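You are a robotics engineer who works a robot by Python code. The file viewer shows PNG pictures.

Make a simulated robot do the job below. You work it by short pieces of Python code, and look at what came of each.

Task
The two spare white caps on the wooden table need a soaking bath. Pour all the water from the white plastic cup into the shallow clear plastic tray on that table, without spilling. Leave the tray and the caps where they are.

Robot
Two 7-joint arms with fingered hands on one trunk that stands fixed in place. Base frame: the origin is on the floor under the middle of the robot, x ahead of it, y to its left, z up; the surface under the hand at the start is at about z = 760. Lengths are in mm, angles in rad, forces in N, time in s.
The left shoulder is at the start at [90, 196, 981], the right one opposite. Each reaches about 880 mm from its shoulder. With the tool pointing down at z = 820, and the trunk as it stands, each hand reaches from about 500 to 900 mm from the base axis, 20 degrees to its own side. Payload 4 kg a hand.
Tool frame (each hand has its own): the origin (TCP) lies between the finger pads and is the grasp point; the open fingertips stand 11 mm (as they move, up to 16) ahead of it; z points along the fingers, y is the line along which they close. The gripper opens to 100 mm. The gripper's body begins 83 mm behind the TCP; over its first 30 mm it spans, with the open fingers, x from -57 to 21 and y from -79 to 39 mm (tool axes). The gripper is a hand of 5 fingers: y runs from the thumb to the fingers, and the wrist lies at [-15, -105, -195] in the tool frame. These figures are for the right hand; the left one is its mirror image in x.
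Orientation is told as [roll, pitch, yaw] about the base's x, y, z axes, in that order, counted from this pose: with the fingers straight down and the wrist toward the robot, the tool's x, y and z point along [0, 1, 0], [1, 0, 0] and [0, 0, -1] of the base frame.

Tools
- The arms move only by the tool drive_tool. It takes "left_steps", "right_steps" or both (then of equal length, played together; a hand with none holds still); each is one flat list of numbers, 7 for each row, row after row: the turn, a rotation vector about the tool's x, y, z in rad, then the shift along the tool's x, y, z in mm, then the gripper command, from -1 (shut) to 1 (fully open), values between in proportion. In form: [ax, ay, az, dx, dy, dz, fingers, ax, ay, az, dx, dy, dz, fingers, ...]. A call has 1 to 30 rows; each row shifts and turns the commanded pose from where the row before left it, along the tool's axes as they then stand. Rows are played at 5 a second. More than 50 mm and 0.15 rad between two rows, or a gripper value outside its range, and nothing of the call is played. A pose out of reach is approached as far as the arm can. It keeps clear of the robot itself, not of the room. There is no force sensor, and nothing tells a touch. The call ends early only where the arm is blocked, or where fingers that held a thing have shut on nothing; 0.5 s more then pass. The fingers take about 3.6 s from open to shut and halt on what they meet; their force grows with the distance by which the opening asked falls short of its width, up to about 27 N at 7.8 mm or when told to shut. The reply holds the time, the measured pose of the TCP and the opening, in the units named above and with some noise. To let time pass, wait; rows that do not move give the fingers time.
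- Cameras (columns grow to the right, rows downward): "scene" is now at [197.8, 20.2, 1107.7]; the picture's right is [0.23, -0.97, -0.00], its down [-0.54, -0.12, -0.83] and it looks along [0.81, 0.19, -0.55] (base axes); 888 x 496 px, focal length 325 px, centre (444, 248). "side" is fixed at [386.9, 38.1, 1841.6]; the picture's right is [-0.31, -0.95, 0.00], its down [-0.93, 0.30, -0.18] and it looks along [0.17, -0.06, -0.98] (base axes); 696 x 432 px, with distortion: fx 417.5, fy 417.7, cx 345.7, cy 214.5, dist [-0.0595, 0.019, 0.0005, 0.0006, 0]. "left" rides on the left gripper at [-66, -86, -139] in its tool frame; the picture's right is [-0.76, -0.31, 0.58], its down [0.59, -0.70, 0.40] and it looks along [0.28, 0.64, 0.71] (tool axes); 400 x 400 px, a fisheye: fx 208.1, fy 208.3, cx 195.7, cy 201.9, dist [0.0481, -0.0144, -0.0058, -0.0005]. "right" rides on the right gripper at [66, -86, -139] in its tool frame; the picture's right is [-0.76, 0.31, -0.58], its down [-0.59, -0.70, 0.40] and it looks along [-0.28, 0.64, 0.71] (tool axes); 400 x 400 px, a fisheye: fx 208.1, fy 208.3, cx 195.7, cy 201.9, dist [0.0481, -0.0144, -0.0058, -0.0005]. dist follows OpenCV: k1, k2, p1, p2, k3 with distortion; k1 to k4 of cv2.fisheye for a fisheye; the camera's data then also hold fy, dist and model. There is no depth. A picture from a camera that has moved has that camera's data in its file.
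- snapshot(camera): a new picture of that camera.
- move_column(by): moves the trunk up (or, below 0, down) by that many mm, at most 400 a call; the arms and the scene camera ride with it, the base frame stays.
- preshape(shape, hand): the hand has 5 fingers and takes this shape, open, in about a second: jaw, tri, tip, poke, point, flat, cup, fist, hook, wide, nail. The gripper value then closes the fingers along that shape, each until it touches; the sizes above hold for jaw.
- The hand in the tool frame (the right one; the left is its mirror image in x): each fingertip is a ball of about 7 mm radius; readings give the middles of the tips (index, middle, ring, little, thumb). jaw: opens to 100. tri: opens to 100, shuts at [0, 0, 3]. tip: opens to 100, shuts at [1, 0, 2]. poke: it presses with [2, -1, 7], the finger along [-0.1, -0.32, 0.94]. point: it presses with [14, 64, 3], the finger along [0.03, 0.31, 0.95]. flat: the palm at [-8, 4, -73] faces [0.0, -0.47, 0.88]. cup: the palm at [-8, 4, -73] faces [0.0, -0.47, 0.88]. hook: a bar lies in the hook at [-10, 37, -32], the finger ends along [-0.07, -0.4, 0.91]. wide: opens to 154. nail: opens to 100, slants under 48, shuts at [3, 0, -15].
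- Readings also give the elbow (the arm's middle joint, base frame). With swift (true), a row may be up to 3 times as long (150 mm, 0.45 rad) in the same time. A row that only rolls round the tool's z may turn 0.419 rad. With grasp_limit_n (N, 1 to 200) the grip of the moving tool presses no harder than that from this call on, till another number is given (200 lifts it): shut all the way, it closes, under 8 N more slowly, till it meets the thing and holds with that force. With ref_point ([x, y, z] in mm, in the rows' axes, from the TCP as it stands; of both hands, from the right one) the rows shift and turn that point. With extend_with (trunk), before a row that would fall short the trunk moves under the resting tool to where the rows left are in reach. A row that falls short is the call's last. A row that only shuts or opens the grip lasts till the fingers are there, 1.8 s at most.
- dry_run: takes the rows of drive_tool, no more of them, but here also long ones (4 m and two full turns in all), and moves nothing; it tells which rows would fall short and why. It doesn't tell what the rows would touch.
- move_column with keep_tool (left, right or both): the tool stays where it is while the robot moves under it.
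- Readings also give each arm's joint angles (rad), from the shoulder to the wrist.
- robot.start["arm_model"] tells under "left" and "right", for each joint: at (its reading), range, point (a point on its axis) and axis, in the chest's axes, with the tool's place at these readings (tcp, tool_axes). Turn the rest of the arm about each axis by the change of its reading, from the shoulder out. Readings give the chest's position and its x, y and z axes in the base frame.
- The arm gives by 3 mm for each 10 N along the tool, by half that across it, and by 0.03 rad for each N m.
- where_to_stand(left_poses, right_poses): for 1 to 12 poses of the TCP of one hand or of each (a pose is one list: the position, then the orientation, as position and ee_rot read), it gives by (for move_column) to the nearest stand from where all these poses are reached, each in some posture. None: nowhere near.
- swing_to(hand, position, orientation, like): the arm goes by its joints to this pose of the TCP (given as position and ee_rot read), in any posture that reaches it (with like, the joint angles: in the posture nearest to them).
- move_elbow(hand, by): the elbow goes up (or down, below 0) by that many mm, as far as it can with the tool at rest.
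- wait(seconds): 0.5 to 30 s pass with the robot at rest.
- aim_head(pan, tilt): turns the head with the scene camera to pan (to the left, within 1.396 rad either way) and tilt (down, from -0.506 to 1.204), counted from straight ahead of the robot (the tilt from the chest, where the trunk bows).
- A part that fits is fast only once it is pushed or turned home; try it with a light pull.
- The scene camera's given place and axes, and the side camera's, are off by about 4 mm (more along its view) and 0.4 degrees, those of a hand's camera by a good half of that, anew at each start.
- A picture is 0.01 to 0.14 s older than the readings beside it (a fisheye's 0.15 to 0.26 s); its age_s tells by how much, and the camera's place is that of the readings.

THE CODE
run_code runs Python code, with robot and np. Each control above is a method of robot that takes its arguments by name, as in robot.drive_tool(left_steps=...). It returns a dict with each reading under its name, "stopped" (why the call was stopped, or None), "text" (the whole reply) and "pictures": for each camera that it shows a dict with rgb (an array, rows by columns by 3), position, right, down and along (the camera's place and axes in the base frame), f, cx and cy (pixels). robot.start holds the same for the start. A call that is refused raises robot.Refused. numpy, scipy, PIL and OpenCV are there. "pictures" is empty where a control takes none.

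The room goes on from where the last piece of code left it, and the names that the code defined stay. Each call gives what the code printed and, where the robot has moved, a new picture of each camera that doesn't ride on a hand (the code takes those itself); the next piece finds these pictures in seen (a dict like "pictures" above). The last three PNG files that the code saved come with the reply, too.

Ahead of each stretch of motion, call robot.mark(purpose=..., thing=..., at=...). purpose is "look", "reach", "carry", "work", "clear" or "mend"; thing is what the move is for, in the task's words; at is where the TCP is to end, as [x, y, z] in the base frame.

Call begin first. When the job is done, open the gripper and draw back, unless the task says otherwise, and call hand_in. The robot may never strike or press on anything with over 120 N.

Request:
begin()

```text
The code runs in /workdir/runs/start0.
clock: 0.0
left_position: [533.2, 204.7, 1094.2]
left_ee_rot: [-0.001, 0.0, 0.001]
left_finger_gap: 99.9
left_shape: jaw
left_fingertips: [[-5.8, 55.6, 0.6], [10.4, 56.6, 4.0], [28.2, 58.2, -0.1], [43.3, 52.4, -21.7], [-0.4, -57.8, 2.0]]
left_joint angles: [2.046, 0.784, -0.878, 1.799, 1.361, -2.011, 0.869]
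left_elbow: [338.3, 423.9, 1060.3]
right_position: [475.3, -196.1, 1142.5]
right_ee_rot: [-0.002, 0.002, -0.001]
right_finger_gap: 99.8
right_shape: jaw
right_fingertips: [[5.5, 54.9, 0.0], [-10.9, 57.1, 4.3], [-27.6, 56.7, 0.3], [-42.8, 52.8, -21.3], [0.1, -58.2, 3.1]]
right_joint angles: [2.321, 0.824, -1.044, 1.819, 1.588, -2.011, 0.976]
right_elbow: [301.7, -431.3, 1116.5]
trunk travel left (down, up): [-182.0, 565.0]
chest position: [70.9, 0.8, 985.4]
chest axes: [[0.9719, -0.0002, -0.2353], [0.0002, 1.0, 0.0], [0.2353, 0.0, 0.9719]]
head pan, tilt: [0.227, 0.586]
at 0 s; pictures: scene, side
```

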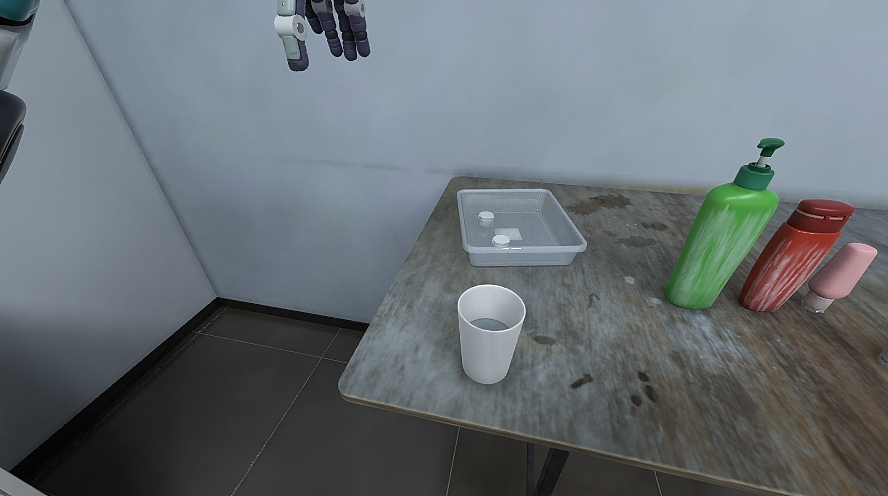

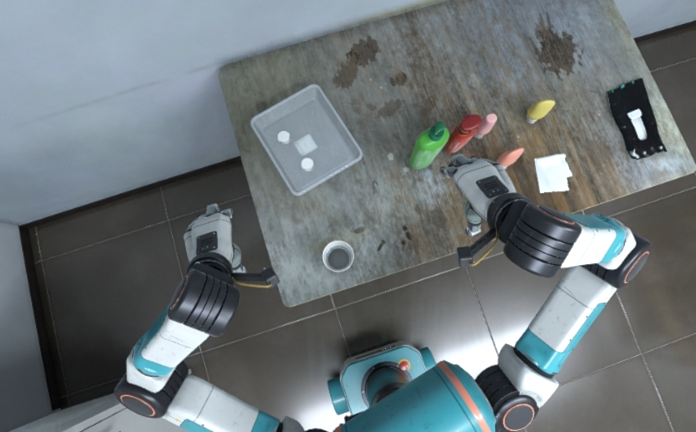

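```python
import cv2, pprint
from PIL import Image
print(robot.start.keys())
P=robot.start['pictures']
for k,v in P.items():
    print(k,{a:b for a,b in v.items() if a!='rgb'})
pprint.pprint(robot.start['arm_model'])
def crop(p,box,s,name):
    im=Image.fromarray(p['rgb']).crop(box)
    im=im.resize((im.width*s,im.height*s),Image.BICUBIC); im.save(name)
crop(P['scene'],(430,170,610,400),5,'a.png')
crop(P['side'],(230,70,400,290),5,'b.png')
```

```text
dict_keys(['stopped', 'text', 'clock', 'left_position', 'left_ee_rot', 'left_finger_gap', 'left_shape', 'left_fingertips', 'left_joint angles', 'left_elbow', 'right_position', 'right_ee_rot', 'right_finger_gap', 'right_shape', 'right_fingertips', 'right_joint angles', 'right_elbow', 'trunk travel left (down, up)', 'chest position', 'chest axes', 'head pan, tilt', 'pictures', 'arm_model'])
scene {'position': array([ 197.8,   20.2, 1107.7]), 'right': array([ 2.256e-01, -9.742e-01, -1.000e-04]), 'down': array([-0.54  , -0.1249, -0.8324]), 'along': array([ 0.8109,  0.1878, -0.5542]), 'f': 324.9, 'cx': 444.0, 'cy': 248.0, 'age_s': 0.014}
right {'position': array([ 389.7, -128. , 1279.6]), 'right': array([ 0.3082, -0.7565,  0.5767]), 'down': array([-0.7029, -0.5896, -0.3978]), 'along': array([ 0.641 , -0.2827, -0.7136]), 'f': 208.1, 'cx': 195.7, 'cy': 201.9, 'fy': 208.3, 'dist': array([ 0.0481, -0.0144, -0.0058, -0.0005]), 'model': 'fisheye', 'age_s': 0.209}
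left {'position': array([ 447. ,  139.8, 1232.3]), 'right': array([-0.3063, -0.7573, -0.5769]), 'down': array([-0.7031,  0.5884, -0.3991]), 'along': array([ 0.6417,  0.2834, -0.7127]), 'f': 208.1, 'cx': 195.7, 'cy': 201.9, 'fy': 208.3, 'dist': array([ 0.0481, -0.0144, -0.0058, -0.0005]), 'model': 'fisheye', 'age_s': 0.177}
side {'position': array([ 386.9,   38.1, 1841.6]), 'right': array([-0.3099, -0.9508,  0.    ]), 'down': array([-0.9345,  0.3046, -0.184 ]), 'along': array([ 0.175 , -0.057 , -0.9829]), 'f': 417.5, 'cx': 345.7, 'cy': 214.5, 'fy': 417.7, 'dist': array([-0.0595,  0.019 ,  0.0005,  0.0006,  0.    ]), 'model': 'radial', 'age_s': 0.052}
{'left': {'at': [2.04622, 0.78383, -0.8779, 1.79978, 1.36048, -2.0101, 0.86865],
          'axis': [[0.0, -1.0, 0.0],
                   [-0.4581, 0.0, 0.8889],
                   [-0.6295, -0.706, -0.3245],
                   [0.7533, -0.4524, -0.4773],
                   [-0.0423, 0.691, -0.7216],
                   [-0.4846, -0.6458, -0.59],
                   [-0.7728, 0.0, 0.6346]],
          'point': [[19.5, 125.2, 0.2],
                    [19.5, 196.2, 0.2],
                    [84.3, 268.9, 33.6],
                    [241.3, 421.9, 136.4],
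                    [265.6, 369.0, 224.8],
                    [274.7, 220.1, 380.3],
                    [317.2, 220.1, 345.4]],
          'range': [[-1.15192, 2.96706],
                    [-0.40143, 2.56563],
                    [-2.56563, 2.56563],
                    [0.03491, 2.51327],
                    [-2.86234, 2.86234],
                    [-2.00713, 2.00713],
                    [-3.00197, 3.00197]],
          'slides': [False, False, False, False, False, False, False],
          'tcp': [422.8, 205.1, 215.6],
          'tool_axes': [[0.0001, 1.0, 0.0001],
                        [0.9719, -0.0001, 0.2353],
                        [0.2353, 0.0, -0.9719]]},
 'right': {'at': [2.32199,
                  0.8238,
                  -1.04318,
                  1.81898,
                  1.58825,
                  -2.0101,
                  0.97494],
           'axis': [[0.0, -1.0, 0.0],
                    [0.6829, 0.0, -0.7305],
                    [0.4963, -0.7338, 0.464],
                    [-0.8599, -0.3421, 0.3788],
                    [-0.0063, 0.7492, 0.6623],
                    [0.5254, -0.5611, 0.6397],
                    [0.7728, 0.0, -0.6347]],
           'point': [[19.5, -125.2, 0.2],
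                     [19.5, -196.2, 0.2],
                     [70.6, -271.7, 48.0],
                     [193.4, -430.2, 183.8],
                     [208.3, -371.5, 270.6],
                     [207.0, -210.1, 413.3],
                     [249.5, -210.1, 378.4]],
           'range': [[-1.15192, 2.96706],
                     [-0.40143, 2.56563],
                     [-2.56563, 2.56563],
                     [0.03491, 2.51327],
                     [-2.86234, 2.86234],
                     [-2.00713, 2.00713],
                     [-3.00197, 3.00197]],
           'slides': [False, False, False, False, False, False, False],
           'tcp': [355.1, -195.1, 248.5],
           'tool_axes': [[-0.0001, 1.0, -0.0001],
                         [0.9719, 0.0001, 0.2352],
                         [0.2352, -0.0001, -0.9719]]}}
at 0 s; pictures: a.png, b.png
```

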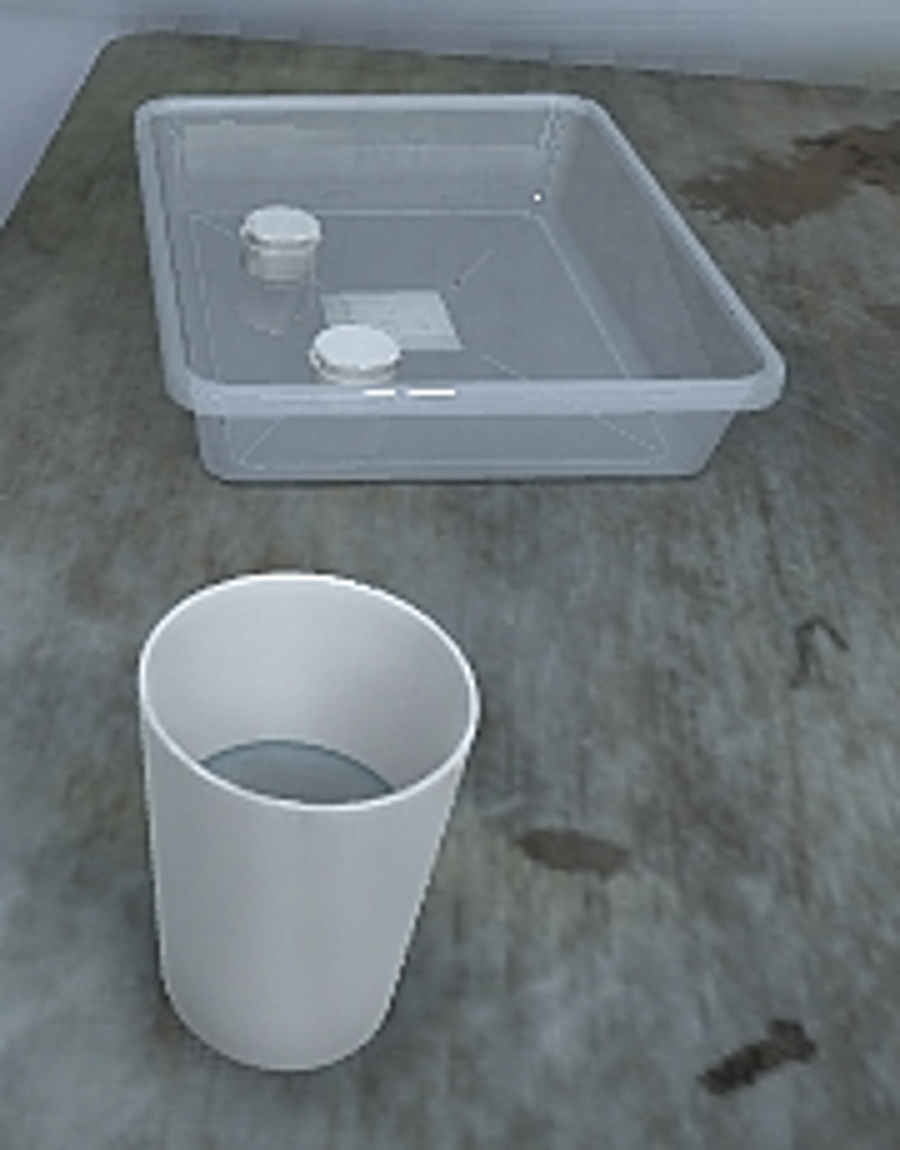

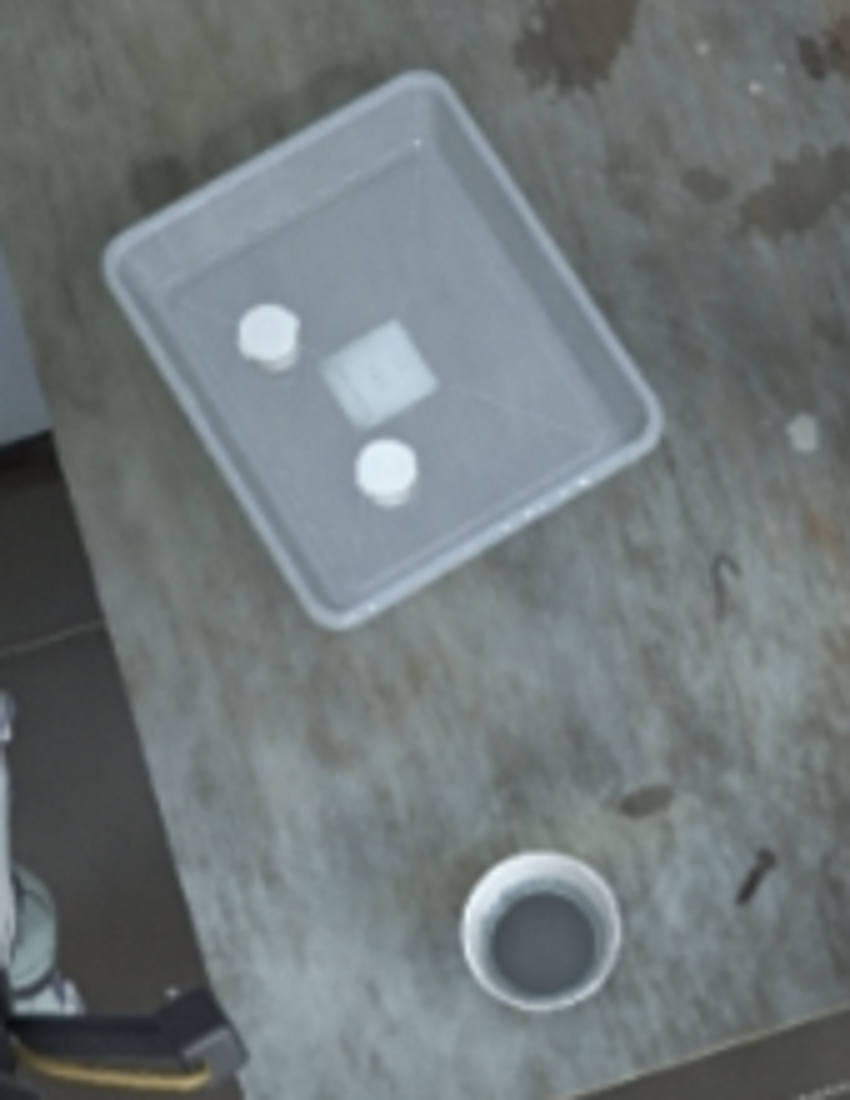

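```python
from scipy.optimize import least_squares
from scipy.spatial.transform import Rotation as Rot
np.set_printoptions(precision=3,suppress=True,linewidth=150)
def ray(p,u,v):
    K=np.array([[p['f'],0,p['cx']],[0,p.get('fy',p['f']),p['cy']],[0,0,1.]])
    pt=np.array([[[u,v]]],float)
    if p.get('model')=='fisheye': x,y=cv2.fisheye.undistortPoints(pt,K,np.array(p['dist']))[0,0]
    elif 'dist' in p: x,y=cv2.undistortPoints(pt,K,np.array(p['dist']))[0,0]
    else: x,y=(u-p['cx'])/p['f'],(v-p['cy'])/p['f']
    d=x*p['right']+y*p['down']+p['along']; return np.array(p['position']),d/np.linalg.norm(d)
def proj(p,X):
    X=np.atleast_2d(X)-p['position']; c=np.stack([X@p['right'],X@p['down'],X@p['along']],1)
    K=np.array([[p['f'],0,p['cx']],[0,p.get('fy',p['f']),p['cy']],[0,0,1.]])
    if p.get('model')=='fisheye': return cv2.fisheye.projectPoints(c[None],np.zeros(3),np.zeros(3),K,np.array(p['dist']))[0][0]
    return cv2.projectPoints(c,np.zeros(3),np.zeros(3),K,np.array(p.get('dist',np.zeros(5))))[0][:,0]
def onz(p,u,v,z):
    o,d=ray(p,u,v); return o+d*(z-o[2])/d[2]
def tri(*obs):
    A=np.zeros((3,3));b=np.zeros(3);rs=[ray(*o) for o in obs]
    for o,d in rs:
        M=np.eye(3)-np.outer(d,d);A+=M;b+=M@o
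    X=np.linalg.solve(A,b); return X,[round(np.linalg.norm(np.cross(X-o,d)),1) for o,d in rs]
S=P['scene'];D=P['side']
sa=lambda u,v:(S,430+(u+.5)/5-.5,170+(v+.5)/5-.5)
sb=lambda u,v:(D,230+(u+.5)/5-.5,70+(v+.5)/5-.5)
print('cap1',tri(sa(281,224),sb(268,333)))
print('cap2',tri(sa(356,347),sb(386,467)))
print('label',tri(sa(390,320),sb(380,373)))
print('stain',tri(sa(572,851),sb(647,801)))
print('tray FL',tri(sa(147,104),sb(108,260)))
print('tray FR',tri(sa(588,100),sb(428,74)))
print('tray NR',tri(sa(778,377),sb(658,425)))
print('tray NL',tri(sa(175,385),sb(332,624)))
print('table corner',tri((S,342,393),(D,288,305)),tri((S,454,178),(D,221,68)))
rim_s=[(141,680),(160,627),(220,585),(290,573),(370,587),(440,631),(477,700),(460,758),(400,797),(330,808),(250,795),(180,753)]
rim_d=[(463,932),(486,875),(541,852),(598,876),(620,930),(598,987),(542,1009),(486,987)]
def res(x):
    r=[]
    for o in [sa(*q) for q in rim_s]+[sb(*q) for q in rim_d]:
        X=onz(*o,x[2]); r.append(np.hypot(*(X[:2]-x[:2]))-x[3])
    return r
f=least_squares(res,[450,40,860,36]);print(f.x,f.fun)
for z in (750,755,760,765):
    B=np.array([onz(*sa(*q),z) for q in [(168,1010),(200,1047),(240,1065),(285,1072),(330,1063),(370,1037),(388,1005)]])
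    g=least_squares(lambda x:np.hypot(*(B[:,:2]-x[:2]).T)-x[2],[460,40,25]);print(z,g.x)
for n in ('left','right'):
    Image.fromarray(P[n]['rgb']).resize((800,800),Image.BICUBIC).save(n+'.png')
```

```text
cap1 (array([833.551,  71.96 , 775.547]), [np.float64(1.7), np.float64(1.7)])
cap2 (array([742.057,  32.472, 773.646]), [np.float64(0.9), np.float64(0.9)])
label (array([801.745,  20.427, 752.307]), [np.float64(1.6), np.float64(1.6)])
stain (array([531.808, -46.816, 745.446]), [np.float64(0.6), np.float64(0.6)])
tray FL (array([888.835, 141.771, 801.456]), [np.float64(2.7), np.float64(2.7)])
tray FR (array([938.473, -54.726, 801.782]), [np.float64(0.1), np.float64(0.1)])
tray NR (array([ 710.635, -110.63 ,  801.043]), [np.float64(0.7), np.float64(0.7)])
tray NL (array([661.112,  86.807, 799.829]), [np.float64(4.2), np.float64(4.2)])
table corner (array([401.054, 193.977, 733.802]), [np.float64(3.5), np.float64(3.5)]) (array([1103.96 ,  191.86 ,  744.613]), [np.float64(7.4), np.float64(7.4)])
[474.855  29.05  847.44   37.7  ] [ 0.448  0.021  0.177  0.392  0.241 -0.44   0.017  0.438  0.165  0.046  0.213  0.023 -0.365 -0.135 -0.092 -0.184 -0.289  0.215 -0.614 -0.276]
750 [471.159  30.463  30.747]
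755 [467.338  30.32   30.318]
760 [463.517  30.176  29.888]
765 [459.696  30.033  29.458]
at 0 s; pictures: left.png, right.png
```

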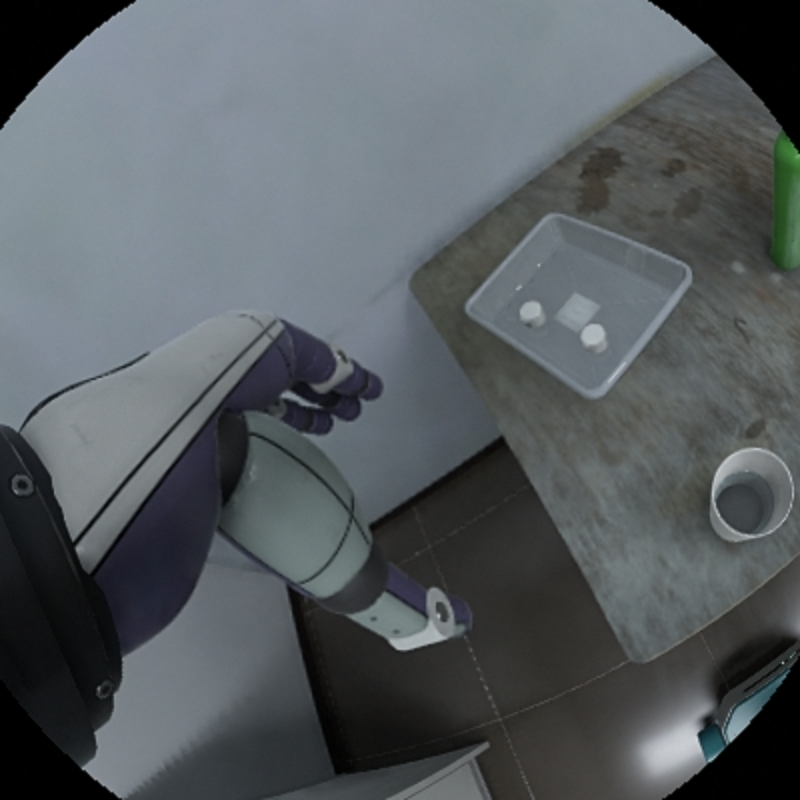

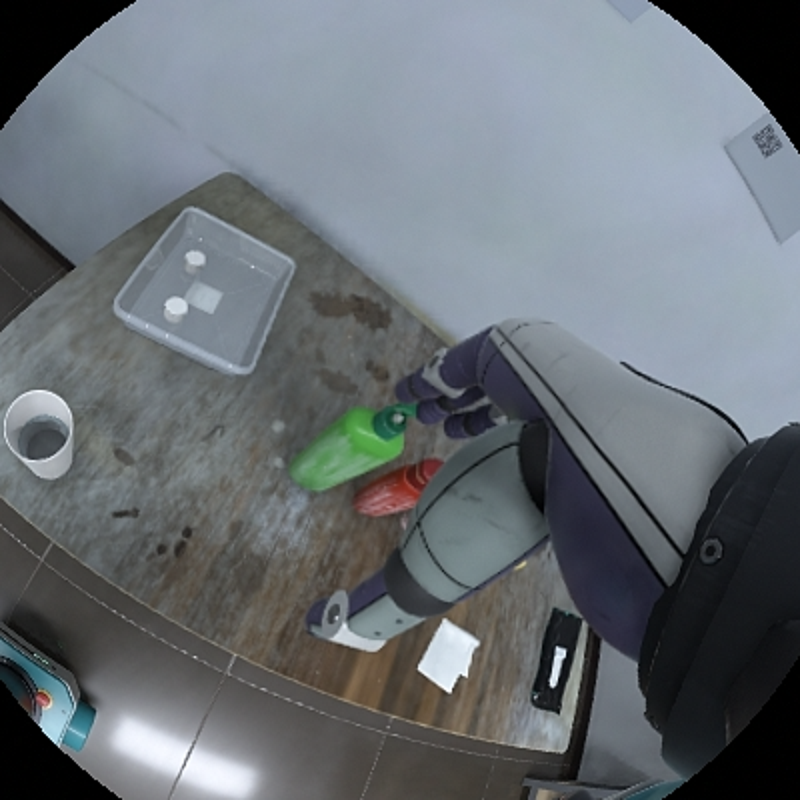

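```python
L=P['left'];Rr=P['right']
sl=lambda u,v:(L,(u+.5)/2-.5,(v+.5)/2-.5)
sr=lambda u,v:(Rr,(u+.5)/2-.5,(v+.5)/2-.5)
print('cap1',tri(sa(281,224),sb(268,333),sl(530,312),sr(195,258)))
print('cap2',tri(sa(356,347),sb(386,467),sl(594,335),sr(175,305)))
print('label',tri(sa(390,320),sb(380,373),sl(577,312),sr(204,297)))
print('stain',tri(sa(572,851),sb(647,801),sl(757,429),sr(124,456)))
crop(L,(340,210,400,285),12,'a.png');crop(Rr,(0,180,60,255),12,'b.png')
crop(S,(445,275,540,392),9,'c.png')
```

```text
cap1 (array([833.028,  73.495, 775.858]), [np.float64(0.2), np.float64(3.3), np.float64(2.4), np.float64(2.7)])
cap2 (array([738.745,  33.883, 776.841]), [np.float64(1.2), np.float64(3.2), np.float64(1.1), np.float64(4.2)])
label (array([800.787,  21.424, 752.878]), [np.float64(0.6), np.float64(2.7), np.float64(1.5), np.float64(2.5)])
stain (array([528.394, -45.429, 750.858]), [np.float64(1.6), np.float64(2.8), np.float64(1.7), np.float64(2.2)])
at 0 s; pictures: a.png, b.png, c.png
```

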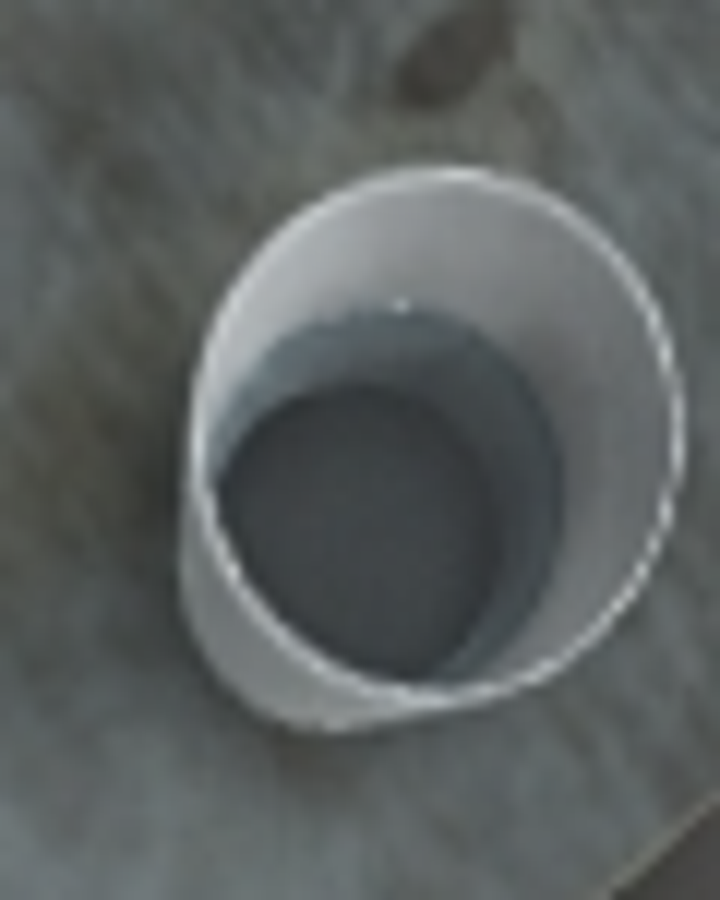

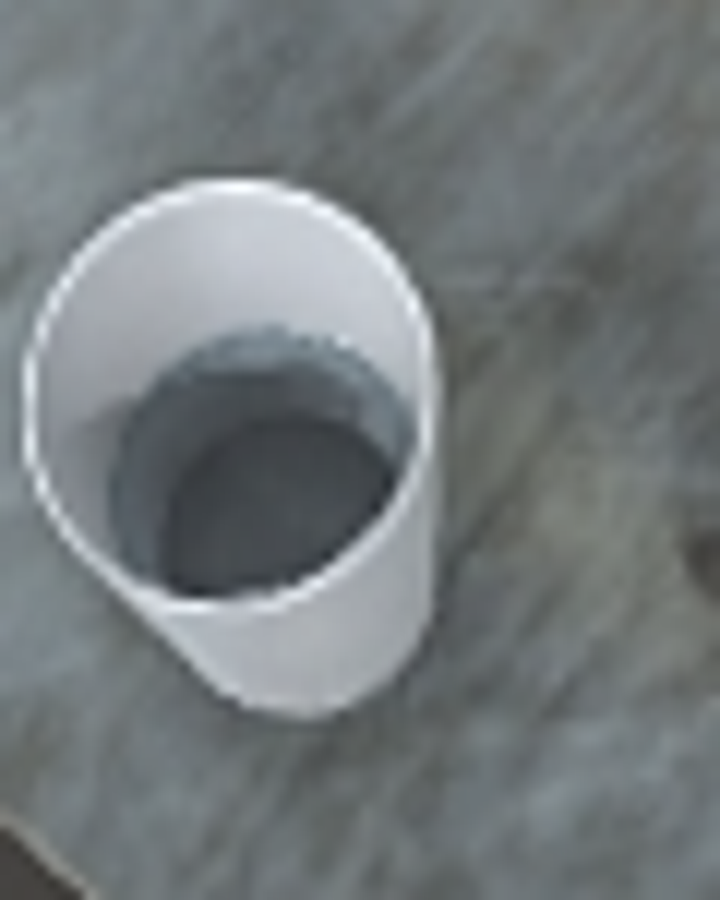

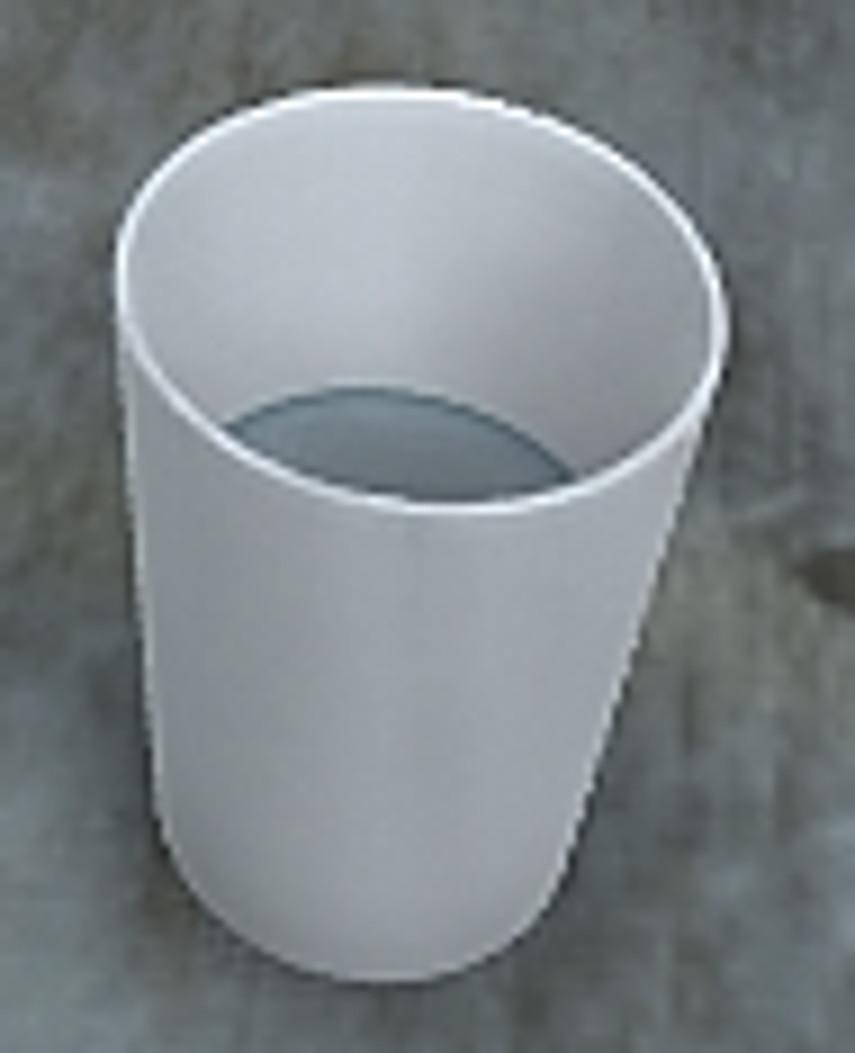

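```python
def cz(p,x0,y0,s): return lambda u,v:(p,x0+(u+.5)/s-.5,y0+(v+.5)/s-.5)
l2=cz(L,340,210,12);r2=cz(Rr,0,180,12);s2=cz(S,445,275,9)
rl=[l2(*q) for q in [(197,430),(218,325),(300,220),(450,172),(570,215),(650,315),(680,430),(645,565),(560,660),(440,697),(320,665),(230,565)]]
rr=[r2(*q) for q in [(28,410),(55,300),(130,215),(235,185),(345,222),(415,310),(430,400),(395,505),(320,578),(200,607),(110,580),(50,500)]]
rs=[s2(*q) for q in [(122,280),(160,185),(260,115),(390,92),(540,120),(660,200),(722,320),(690,415),(590,485),(450,511),(300,480),(170,390)]]
rd=[sb(*q) for q in rim_d]
def fit(obs,x0=[450,40,860,36]):
    return least_squares(lambda x:[np.hypot(*(onz(*o,x[2])[:2]-x[:2]))-x[3] for o in obs],x0)
for nm,o in (('all',rl+rr+rs+rd),('lr',rl+rr),('lrs',rl+rr+rs),('ls',rl+rs),('rs',rr+rs)):
    f=fit(o);print(nm,f.x,np.std(f.fun))
for nm,o in (('l',rl),('r',rr),('s',rs),('d',rd)):
    B=np.array([onz(*q,851) for q in o]);print(nm,least_squares(lambda x:np.hypot(*(B[:,:2]-x[:2]).T)-x[2],[460,40,25]).x)
for z in (785,790,795,800,805,810):
    print(z,[round(np.hypot(*(onz(*s2(*q),z)[:2]-[471,29])),1) for q in [(230,425),(300,394),(370,385),(470,405),(570,470)]])
# bottles
print('green top',tri((S,770,143),(D,438,129),sr(398,413)))
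print('green base',onz(S,690,306,750),onz(S,665,295,750),onz(S,713,305,750))
for q in [(342,393),(454,178),(600,455),(780,490)]: print(onz(S,*q,750))
print(onz(D,288,305,750),onz(D,221,68,750),onz(D,690,175,750))
```

```text
all [471.434  30.086 850.566  36.878] 1.4442299254676083
lr [470.326  30.938 852.82   36.463] 0.5682712055321827
lrs [470.314  30.314 851.471  36.634] 0.8806330047066062
ls [471.172  29.568 850.224  36.986] 0.46115529679540446
rs [469.44   30.019 852.408  36.368] 0.9179863729087027
l [470.925  30.319  36.987]
r [470.186  31.663  36.264]
s [470.54   28.998  36.788]
d [474.592  28.965  37.349]
785 [np.float64(42.7), np.float64(45.5), np.float64(46.9), np.float64(46.3), np.float64(42.9)]
790 [np.float64(38.7), np.float64(40.8), np.float64(41.9), np.float64(41.4), np.float64(38.8)]
795 [np.float64(34.9), np.float64(36.2), np.float64(37.0), np.float64(36.6), np.float64(34.9)]
800 [np.float64(31.4), np.float64(31.7), np.float64(32.1), np.float64(31.8), np.float64(31.3)]
805 [np.float64(28.3), np.float64(27.4), np.float64(27.2), np.float64(27.0), np.float64(28.0)]
810 [np.float64(25.6), np.float64(23.3), np.float64(22.4), np.float64(22.4), np.float64(25.2)]
green top (array([ 647.409, -254.897,  998.599]), [np.float64(4.3), np.float64(5.7), np.float64(8.1)])
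green base [ 648.347 -270.957  750.   ] [ 667.662 -241.138  750.   ] [ 658.997 -307.048  750.   ]
[390.657 189.417 750.   ]
[1089.219  196.468  750.   ]
[387.495 -98.376 750.   ]
[ 393.353 -257.816  750.   ]
[402.682 188.766 750.   ] [1101.823  183.892  750.   ] [ 389.927 -976.677  750.   ]
at 0 s; pictures: none, as the robot has not moved
```

```python
R0=np.array([[0,1,0],[1,0,0],[0,0,-1.]]).T
def Rof(e): return Rot.from_euler('xyz',e).as_matrix()@R0
def eof(R): return Rot.from_matrix(R@R0.T).as_euler('xyz')
def pose(r): return np.array(r['left_position'],float),Rof(r['left_ee_rot'])
def Rside(a,pit):
    a,pit=np.radians([a,pit]); z=np.array([np.cos(a)*np.cos(pit),np.sin(a)*np.cos(pit),-np.sin(pit)]); y=np.array([-np.sin(a),np.cos(a),0]); return np.stack([np.cross(y,z),y,z],1)
def rows(p0,ps,g):
    out=[];p,R=p0
    for q,Q in ps:
        out+=list(Rot.from_matrix(R.T@Q).as_rotvec())+list(R.T@(q-p))+[g];p,R=q,Q
    return [float(v) for v in out]
Rz=lambda d:Rot.from_euler('z',d,degrees=True).as_matrix()
hd=lambda d:np.array([np.cos(np.radians(d)),np.sin(np.radians(d)),0])
CUP=np.array([470.7,30.2,750.]);H=101;RR=37.5
A0=-80;PIT=8
Rg=Rside(A0,PIT); pg=CUP+[0,0,62]+4*hd(A0)
pre=pg-85*hd(A0)+[0,0,15]
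def pourpose(lip,a,th,off=-55):
    # lip: place of the pouring lip; a: heading of tool z; th: tilt
    d=hd(a+off); T=Rot.from_rotvec(np.radians(th)*np.cross([0,0,1],d)).as_matrix()
    Y=Rz(a-A0); lip0=CUP+[0,0,H]+RR*hd(A0+off)
    return np.array(lip)+T@Y@(pg-lip0),T@Y@Rg
cur=pose(robot.start)
for a in (-45,-55,-65):
    ps=[(pre,Rg),(pg,Rg),(pg+[0,0,80],Rg)]+[pourpose([805,10,z],a,th) for th,z in ((0,935),(30,905),(55,872),(75,850),(90,840),(105,838),(120,838))]
    r=robot.dry_run(left_steps=rows(cur,ps,1));print(a,r['text']);print([p for p,_ in ps])
print(r.keys())
```

```text
-45 left hand would fall short: row 3 (row 3: joint 4 at its end (1 is at the shoulder); short by 21.0 mm and 0.0 rad; another posture of the arm reaches the last pose; with extend_with the robot looks for a place from which the rows are in reach)
left fingertips at the last pose, as now bent (base frame): [[837.0, -7.0, 924.0], [842.0, 7.0, 934.0], [839.0, 20.0, 946.0], [819.0, 29.0, 959.0], [784.0, 56.0, 846.0]]
[array([456.634, 109.969, 827.   ]), array([471.395,  26.261, 812.   ]), array([471.395,  26.261, 892.   ]), array([814.34 ,  44.102, 896.   ]), array([816.907,  58.661, 888.828]), array([817.281,  60.779, 878.469]), array([816.351,  55.503, 873.912]), array([814.999,  47.839, 875.206]), array([813.186,  37.556, 882.1  ]), array([811.035,  25.357, 887.989])]
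-55 left hand would fall short: row 3 (row 3: joint 4 at its end (1 is at the shoulder); short by 21.0 mm and 0.0 rad; another posture of the arm reaches the last pose; with extend_with the robot looks for a place from which the rows are in reach)
left fingertips at the last pose, as now bent (base frame): [[834.0, -12.0, 924.0], [841.0, 1.0, 934.0], [841.0, 13.0, 946.0], [822.0, 26.0, 959.0], [792.0, 59.0, 846.0]]
[array([456.634, 109.969, 827.   ]), array([471.395,  26.261, 812.   ]), array([471.395,  26.261, 892.   ]), array([820.12 ,  41.962, 896.   ]), array([825.176,  55.854, 888.828]), array([825.912,  57.875, 878.469]), array([824.08 ,  52.841, 873.912]), array([821.418,  45.527, 875.206]), array([817.847,  35.716, 882.1  ]), array([813.61 ,  24.076, 887.989])]
-65 left hand would fall short: row 3 (row 3: joint 4 at its end (1 is at the shoulder); short by 21.0 mm and 0.0 rad; another posture of the arm reaches the last pose; with extend_with the robot looks for a place from which the rows are in reach)
left fingertips at the last pose, as now bent (base frame): [[829.0, -17.0, 924.0], [839.0, -6.0, 934.0], [841.0, 7.0, 946.0], [825.0, 23.0, 959.0], [801.0, 60.0, 846.0]]
[array([456.634, 109.969, 827.   ]), array([471.395,  26.261, 812.   ]), array([471.395,  26.261, 892.   ]), array([825.44 ,  38.851, 896.   ]), array([832.832,  51.653, 888.828]), array([833.908,  53.516, 878.469]), array([831.229,  48.877, 873.912]), array([827.338,  42.137, 875.206]), array([822.117,  33.095, 882.1  ]), array([815.924,  22.367, 887.989])]
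dict_keys(['stopped', 'text', 'left hand would fall short', 'left fingertips at the last pose, as now bent (base frame)', 'pictures'])
at 0 s; pictures: scene, side
```

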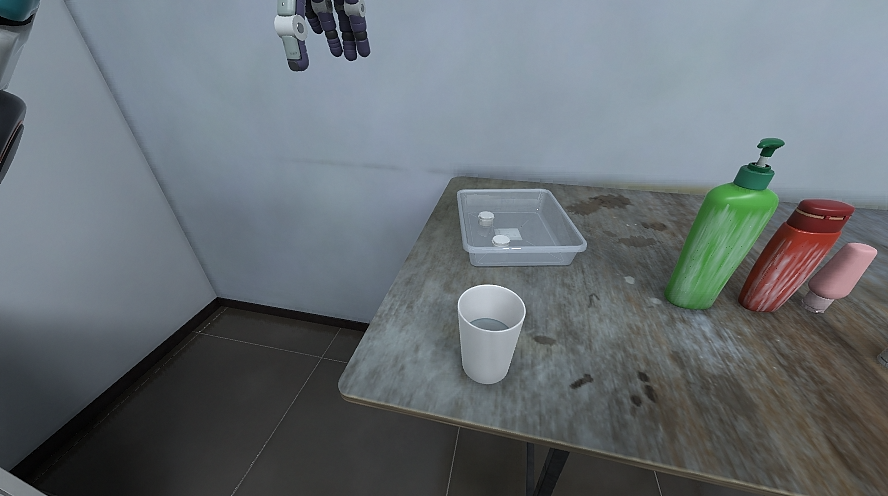

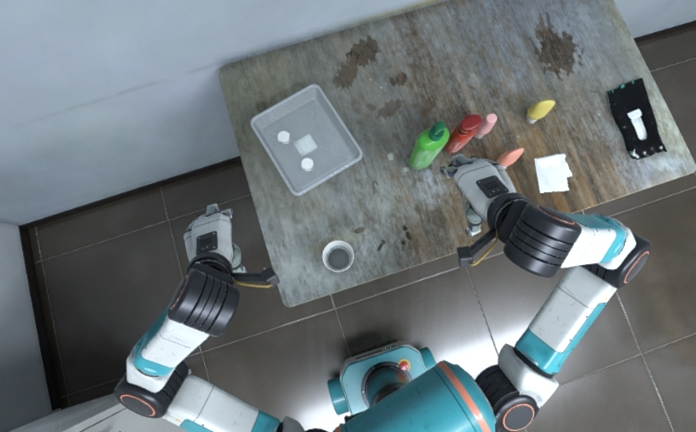

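```python
M=robot.start['arm_model']['left']
Cp=np.array(robot.start['chest position']);Ca=np.array(robot.start['chest axes']).T
def fk(q):
    R=np.eye(3);t=np.zeros(3);pts=[]
    for i in range(7):
        a=np.array(M['axis'][i]);p=np.array(M['point'][i]);pts.append(Cp+Ca@(R@p+t))
        Q=Rot.from_rotvec(a/np.linalg.norm(a)*(q[i]-M['at'][i])).as_matrix()
        t=R@(p-Q@p)+t;R=R@Q
    return Cp+Ca@(R@np.array(M['tcp'])+t),Ca@R@np.array(M['tool_axes']).T,np.array(pts)
lo,hi=np.array(M['range']).T
def ik(p,R,q0):
    def res(q):
        a,b,_=fk(q);return np.r_[a-p,300*Rot.from_matrix(R.T@b).as_rotvec(),3*(q-q0)]
    return least_squares(res,np.clip(q0,lo+1e-3,hi-1e-3),bounds=(lo,hi)).x
def interp(a,b,s):
    return a[0]+(b[0]-a[0])*s,a[1]@Rot.from_rotvec(s*Rot.from_matrix(a[1].T@b[1]).as_rotvec()).as_matrix()
for A0 in (-90,-100):
    Rg=Rside(A0,PIT); pg=CUP+[0,0,62]+4*hd(A0); pre=pg-85*hd(A0)+[0,0,15]
    ps=[(pre,Rg),(pg,Rg),(pg+[10,0,60],Rg)]+[pourpose([805,10,z],-60,th) for th,z in ((0,935),(30,905),(55,872),(75,850),(90,840),(105,838),(120,838))]
    r=robot.dry_run(left_steps=rows(cur,ps+ps[-2::-1],1));print(A0,r['text'])
    q=np.array(M['at']);a=cur
    for b in ps:
        for s in np.linspace(.2,1,5): q=ik(*interp(a,b,s),q)
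        a=b;f=fk(q);print(q,'el',f[2][3].round(),'wr',f[2][5].round(),round(np.linalg.norm(f[0]-b[0]),1))
```

```text
-90 every row is in reach
left fingertips at the last pose, as now bent (base frame): [[525.0, 111.0, 834.0], [527.0, 110.0, 816.0], [528.0, 116.0, 800.0], [523.0, 139.0, 788.0], [412.0, 109.0, 827.0]]
[ 0.983  1.401 -1.194  2.292  1.126  0.127  1.536] el [157. 530. 926.] wr [365. 306. 839.] 0.2
[ 1.373  1.163 -1.663  2.328  2.33   0.325  0.307] el [237. 500. 909.] wr [366. 221. 824.] 0.0
[ 1.659  1.184 -1.769  2.381  2.637  0.316  0.181] el [245. 503. 952.] wr [376. 221. 884.] 0.0
[ 1.909  0.541 -1.961  1.366  2.862  0.427  0.437] el [ 398.  350. 1001.] wr [634. 157. 908.] 0.0
[ 2.029  0.494 -2.164  1.359  2.781  0.511  0.168] el [ 400.  337. 1033.] wr [636. 162. 912.] 0.0
[ 2.107  0.421 -2.331  1.373  2.743  0.626 -0.079] el [ 404.  317. 1056.] wr [632. 153. 907.] 0.0
[ 2.165  0.34  -2.459  1.397  2.748  0.732 -0.3  ] el [ 407.  293. 1074.] wr [626. 139. 902.] 0.0
[ 2.211  0.268 -2.549  1.42   2.77   0.809 -0.475] el [ 408.  272. 1089.] wr [620. 126. 901.] 0.0
[ 2.233  0.231 -2.566  1.446  2.787  0.858 -0.721] el [ 408.  259. 1097.] wr [613. 111. 904.] 0.0
[ 2.244  0.201 -2.566  1.469  2.796  0.898 -0.979] el [ 409.  249. 1101.] wr [605.  95. 904.] 0.0
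-100 every row is in reach
left fingertips at the last pose, as now bent (base frame): [[538.0, 101.0, 834.0], [540.0, 99.0, 816.0], [542.0, 105.0, 800.0], [541.0, 128.0, 788.0], [426.0, 118.0, 827.0]]
[ 0.406  1.06  -0.353  2.124  2.134 -0.505  0.419] el [148. 491. 811.] wr [415. 320. 839.] 0.1
[ 0.618  0.987 -0.705  2.216  1.625 -0.302  0.857] el [188. 472. 799.] wr [400. 237. 824.] 0.0
[ 0.754  0.999 -0.669  2.262  1.496 -0.387  1.14 ] el [210. 475. 818.] wr [410. 237. 884.] 0.0
[ 1.118  0.277 -0.519  1.366  0.491 -0.58   1.62 ] el [364. 276. 789.] wr [634. 157. 908.] 0.0
[ 1.192  0.373 -0.68   1.359  0.362 -0.512  1.385] el [370. 304. 812.] wr [636. 162. 912.] 0.0
[ 1.227  0.413 -0.792  1.373  0.178 -0.473  1.216] el [372. 315. 822.] wr [632. 153. 907.] 0.0
[ 1.251  0.428 -0.874  1.396  0.011 -0.468  1.084] el [373. 318. 827.] wr [626. 139. 902.] 0.0
[ 1.277  0.436 -0.943  1.42  -0.104 -0.48   0.98 ] el [376. 320. 834.] wr [620. 126. 901.] 0.0
[ 1.32   0.444 -1.026  1.446 -0.196 -0.506  0.865] el [381. 321. 845.] wr [613. 111. 904.] 0.0
[ 1.367  0.448 -1.116  1.469 -0.276 -0.533  0.742] el [386. 321. 856.] wr [605.  95. 904.] 0.0
at 0 s; pictures: scene, side
```

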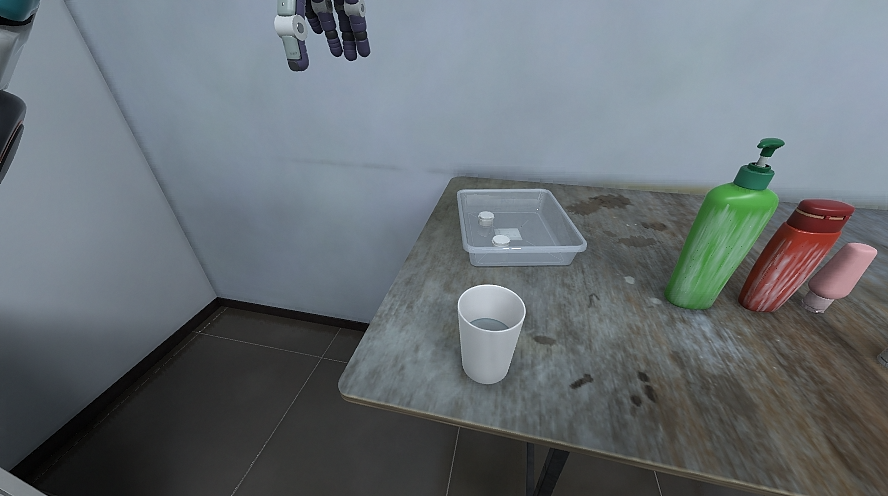

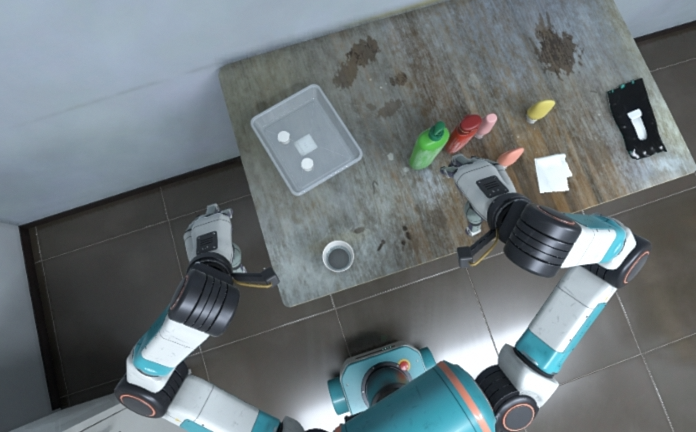

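```python
for z in (700,800,900,1000): print(z,onz(*sl(487,745),z),proj(D,onz(*sl(487,745),z)),onz(D,110,412,z))
A0=-100
Rg=Rside(A0,PIT); pg=CUP+[0,0,62]+4*hd(A0); pre=pg-85*hd(A0)+[0,0,12]
def ease(n,k=.25):
    t=np.linspace(0,1,1001);v=np.sin(np.pi/2*np.clip(np.minimum(t,1-t)/k,0,1));s=np.cumsum(v);s/=s[-1]
    return np.interp(np.arange(1,n+1)/n,t,s)
def bez(Ps,s):
    Ps=[np.array(p,float) for p in Ps]
    while len(Ps)>1: Ps=[a+(b-a)*s for a,b in zip(Ps,Ps[1:])]
    return Ps[0]
def chk(rw):
    a=np.array(rw).reshape(-1,7);print(len(a),'rows; max turn',np.linalg.norm(a[:,:3],axis=1).max().round(3),'max shift',np.linalg.norm(a[:,3:6],axis=1).max().round(1))
app=[(bez([cur[0],cur[0]+[-10,0,-110],pre-70*hd(A0)+[0,0,25],pre],s),interp(cur,(pre,Rg),s)[1]) for s in ease(17)]
rw=rows(cur,app,1);chk(rw)
ps=app+[(pg,Rg),(pg+[10,0,60],Rg)]+[pourpose([808,6,z],-70,th) for th,z in ((0,935),(30,905),(55,872),(75,850),(90,840),(105,838),(120,838))]
print(robot.dry_run(left_steps=rows(cur,ps,1))['text'])
q=np.array(M['at'])
for b in ps:
    q=ik(*b,q);f=fk(q);print(b[0].round(),q,'el',f[2][3].round(),'wr',f[2][5].round())
```

```text
700 [370.432 417.667 700.   ] [[211.942 342.873]] [281.255 723.401 700.   ]
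800 [384.816 365.466 800.   ] [[217.997 335.23 ]] [290.509 663.372 800.   ]
900 [399.201 313.265 900.   ] [[225.311 326.003]] [299.763 603.342 900.   ]
1000 [ 413.585  261.063 1000.   ] [[234.318 314.644]] [ 309.018  543.312 1000.   ]
17 rows; max turn 0.103 max shift 25.0
every row is in reach
left fingertips at the last pose, as now bent (base frame): [[830.0, -23.0, 924.0], [840.0, -12.0, 933.0], [843.0, 0.0, 945.0], [829.0, 17.0, 959.0], [808.0, 56.0, 846.0]]
[ 533.  205. 1090.] [ 2.027  0.795 -0.87   1.814  1.368 -1.994  0.883] el [ 337.  426. 1056.] wr [ 428.  224. 1285.]
[ 532.  204. 1077.] [ 1.979  0.83  -0.844  1.848  1.394 -1.95   0.912] el [ 331.  435. 1043.] wr [ 428.  235. 1271.]
[ 529.  204. 1058.] [ 1.901  0.885 -0.806  1.898  1.431 -1.874  0.949] el [ 321.  449. 1024.] wr [ 427.  250. 1249.]
[ 527.  202. 1034.] [ 1.801  0.954 -0.763  1.957  1.473 -1.769  0.985] el [ 306.  465. 1001.] wr [ 427.  268. 1221.]
[ 523.  200. 1009.] [ 1.687  1.029 -0.723  2.013  1.513 -1.641  1.009] el [286. 481. 980.] wr [ 426.  286. 1189.]
[520. 196. 985.] [ 1.566  1.105 -0.689  2.063  1.553 -1.496  1.021] el [262. 495. 963.] wr [ 425.  301. 1156.]
[516. 192. 961.] [ 1.441  1.182 -0.665  2.105  1.594 -1.334  1.019] el [236. 507. 950.] wr [ 423.  315. 1121.]
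[512. 186. 938.] [ 1.316  1.254 -0.655  2.138  1.639 -1.159  1.002] el [211. 517. 944.] wr [ 422.  326. 1086.]
[508. 180. 916.] [ 1.199  1.316 -0.659  2.162  1.692 -0.982  0.965] el [189. 524. 941.] wr [ 421.  335. 1049.]
[504. 172. 896.] [ 1.09   1.361 -0.673  2.175  1.757 -0.812  0.907] el [173. 529. 940.] wr [ 420.  341. 1013.]
[500. 163. 877.] [ 0.989  1.384 -0.689  2.179  1.843 -0.661  0.82 ] el [164. 531. 937.] wr [419. 344. 977.]
[496. 154. 861.] [ 0.886  1.38  -0.69   2.175  1.956 -0.54   0.698] el [159. 530. 928.] wr [418. 344. 943.]
[492. 142. 847.] [ 0.767  1.348 -0.658  2.164  2.089 -0.459  0.55 ] el [158. 528. 912.] wr [417. 342. 909.]
[489. 131. 836.] [ 0.642  1.287 -0.593  2.149  2.205 -0.422  0.413] el [158. 522. 888.] wr [416. 336. 879.]
[487. 120. 829.] [ 0.553  1.217 -0.537  2.134  2.275 -0.416  0.323] el [156. 513. 862.] wr [415. 329. 856.]
[485. 113. 825.] [ 0.506  1.165 -0.508  2.123  2.31  -0.42   0.276] el [155. 506. 844.] wr [415. 323. 841.]
[485. 110. 824.] [ 0.492  1.147 -0.5    2.119  2.32  -0.421  0.261] el [155. 504. 838.] wr [415. 320. 836.]
[470.  26. 812.] [ 0.653  1.008 -0.752  2.215  1.649 -0.271  0.845] el [191. 476. 807.] wr [400. 237. 824.]
[480.  26. 872.] [ 0.777  1.014 -0.699  2.261  1.501 -0.366  1.143] el [212. 478. 823.] wr [410. 237. 884.]
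[831.  33. 896.] [ 1.274  0.381 -0.747  1.194  1.059 -0.417  1.294] el [382. 305. 834.] wr [665. 180. 908.]
[839.  45. 889.] [ 1.357  0.443 -0.914  1.18   0.958 -0.3    1.014] el [386. 322. 858.] wr [668. 185. 912.]
[841.  47. 878.] [ 1.361  0.455 -0.962  1.207  0.721 -0.244  0.846] el [385. 325. 859.] wr [663. 177. 907.]
[838.  42. 874.] [ 1.336  0.448 -0.954  1.252  0.491 -0.233  0.71 ] el [383. 323. 851.] wr [654. 164. 902.]
[833.  36. 875.] [ 1.32   0.442 -0.953  1.295  0.325 -0.238  0.605] el [382. 321. 846.] wr [646. 152. 901.]
[827.  28. 882.] [ 1.32   0.441 -0.97   1.344  0.176 -0.252  0.499] el [382. 321. 846.] wr [636. 139. 904.]
[820.  17. 888.] [ 1.324  0.441 -1.001  1.388  0.036 -0.265  0.392] el [382. 320. 846.] wr [626. 124. 904.]
at 0 s; pictures: scene, side
```

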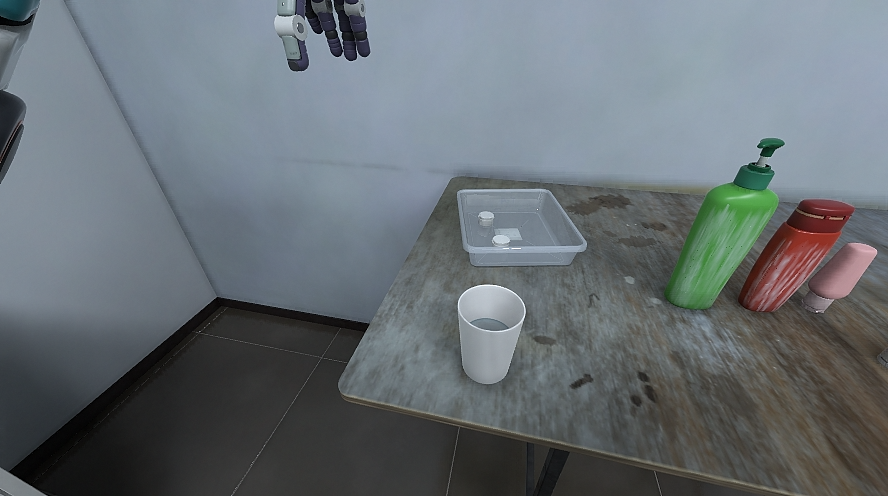

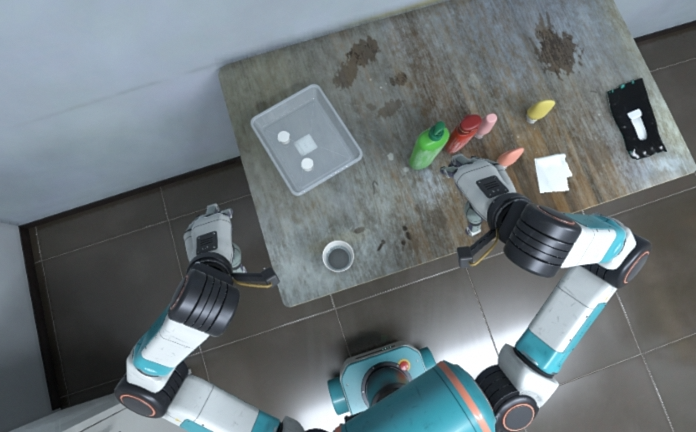

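```python
crop(D,(0,310,300,432),4,'a.png');crop(L,(130,340,290,400),7,'b.png');crop(S,(0,430,100,496),8,'c.png')
```

```text
at 0 s; pictures: a.png, b.png, c.png
```

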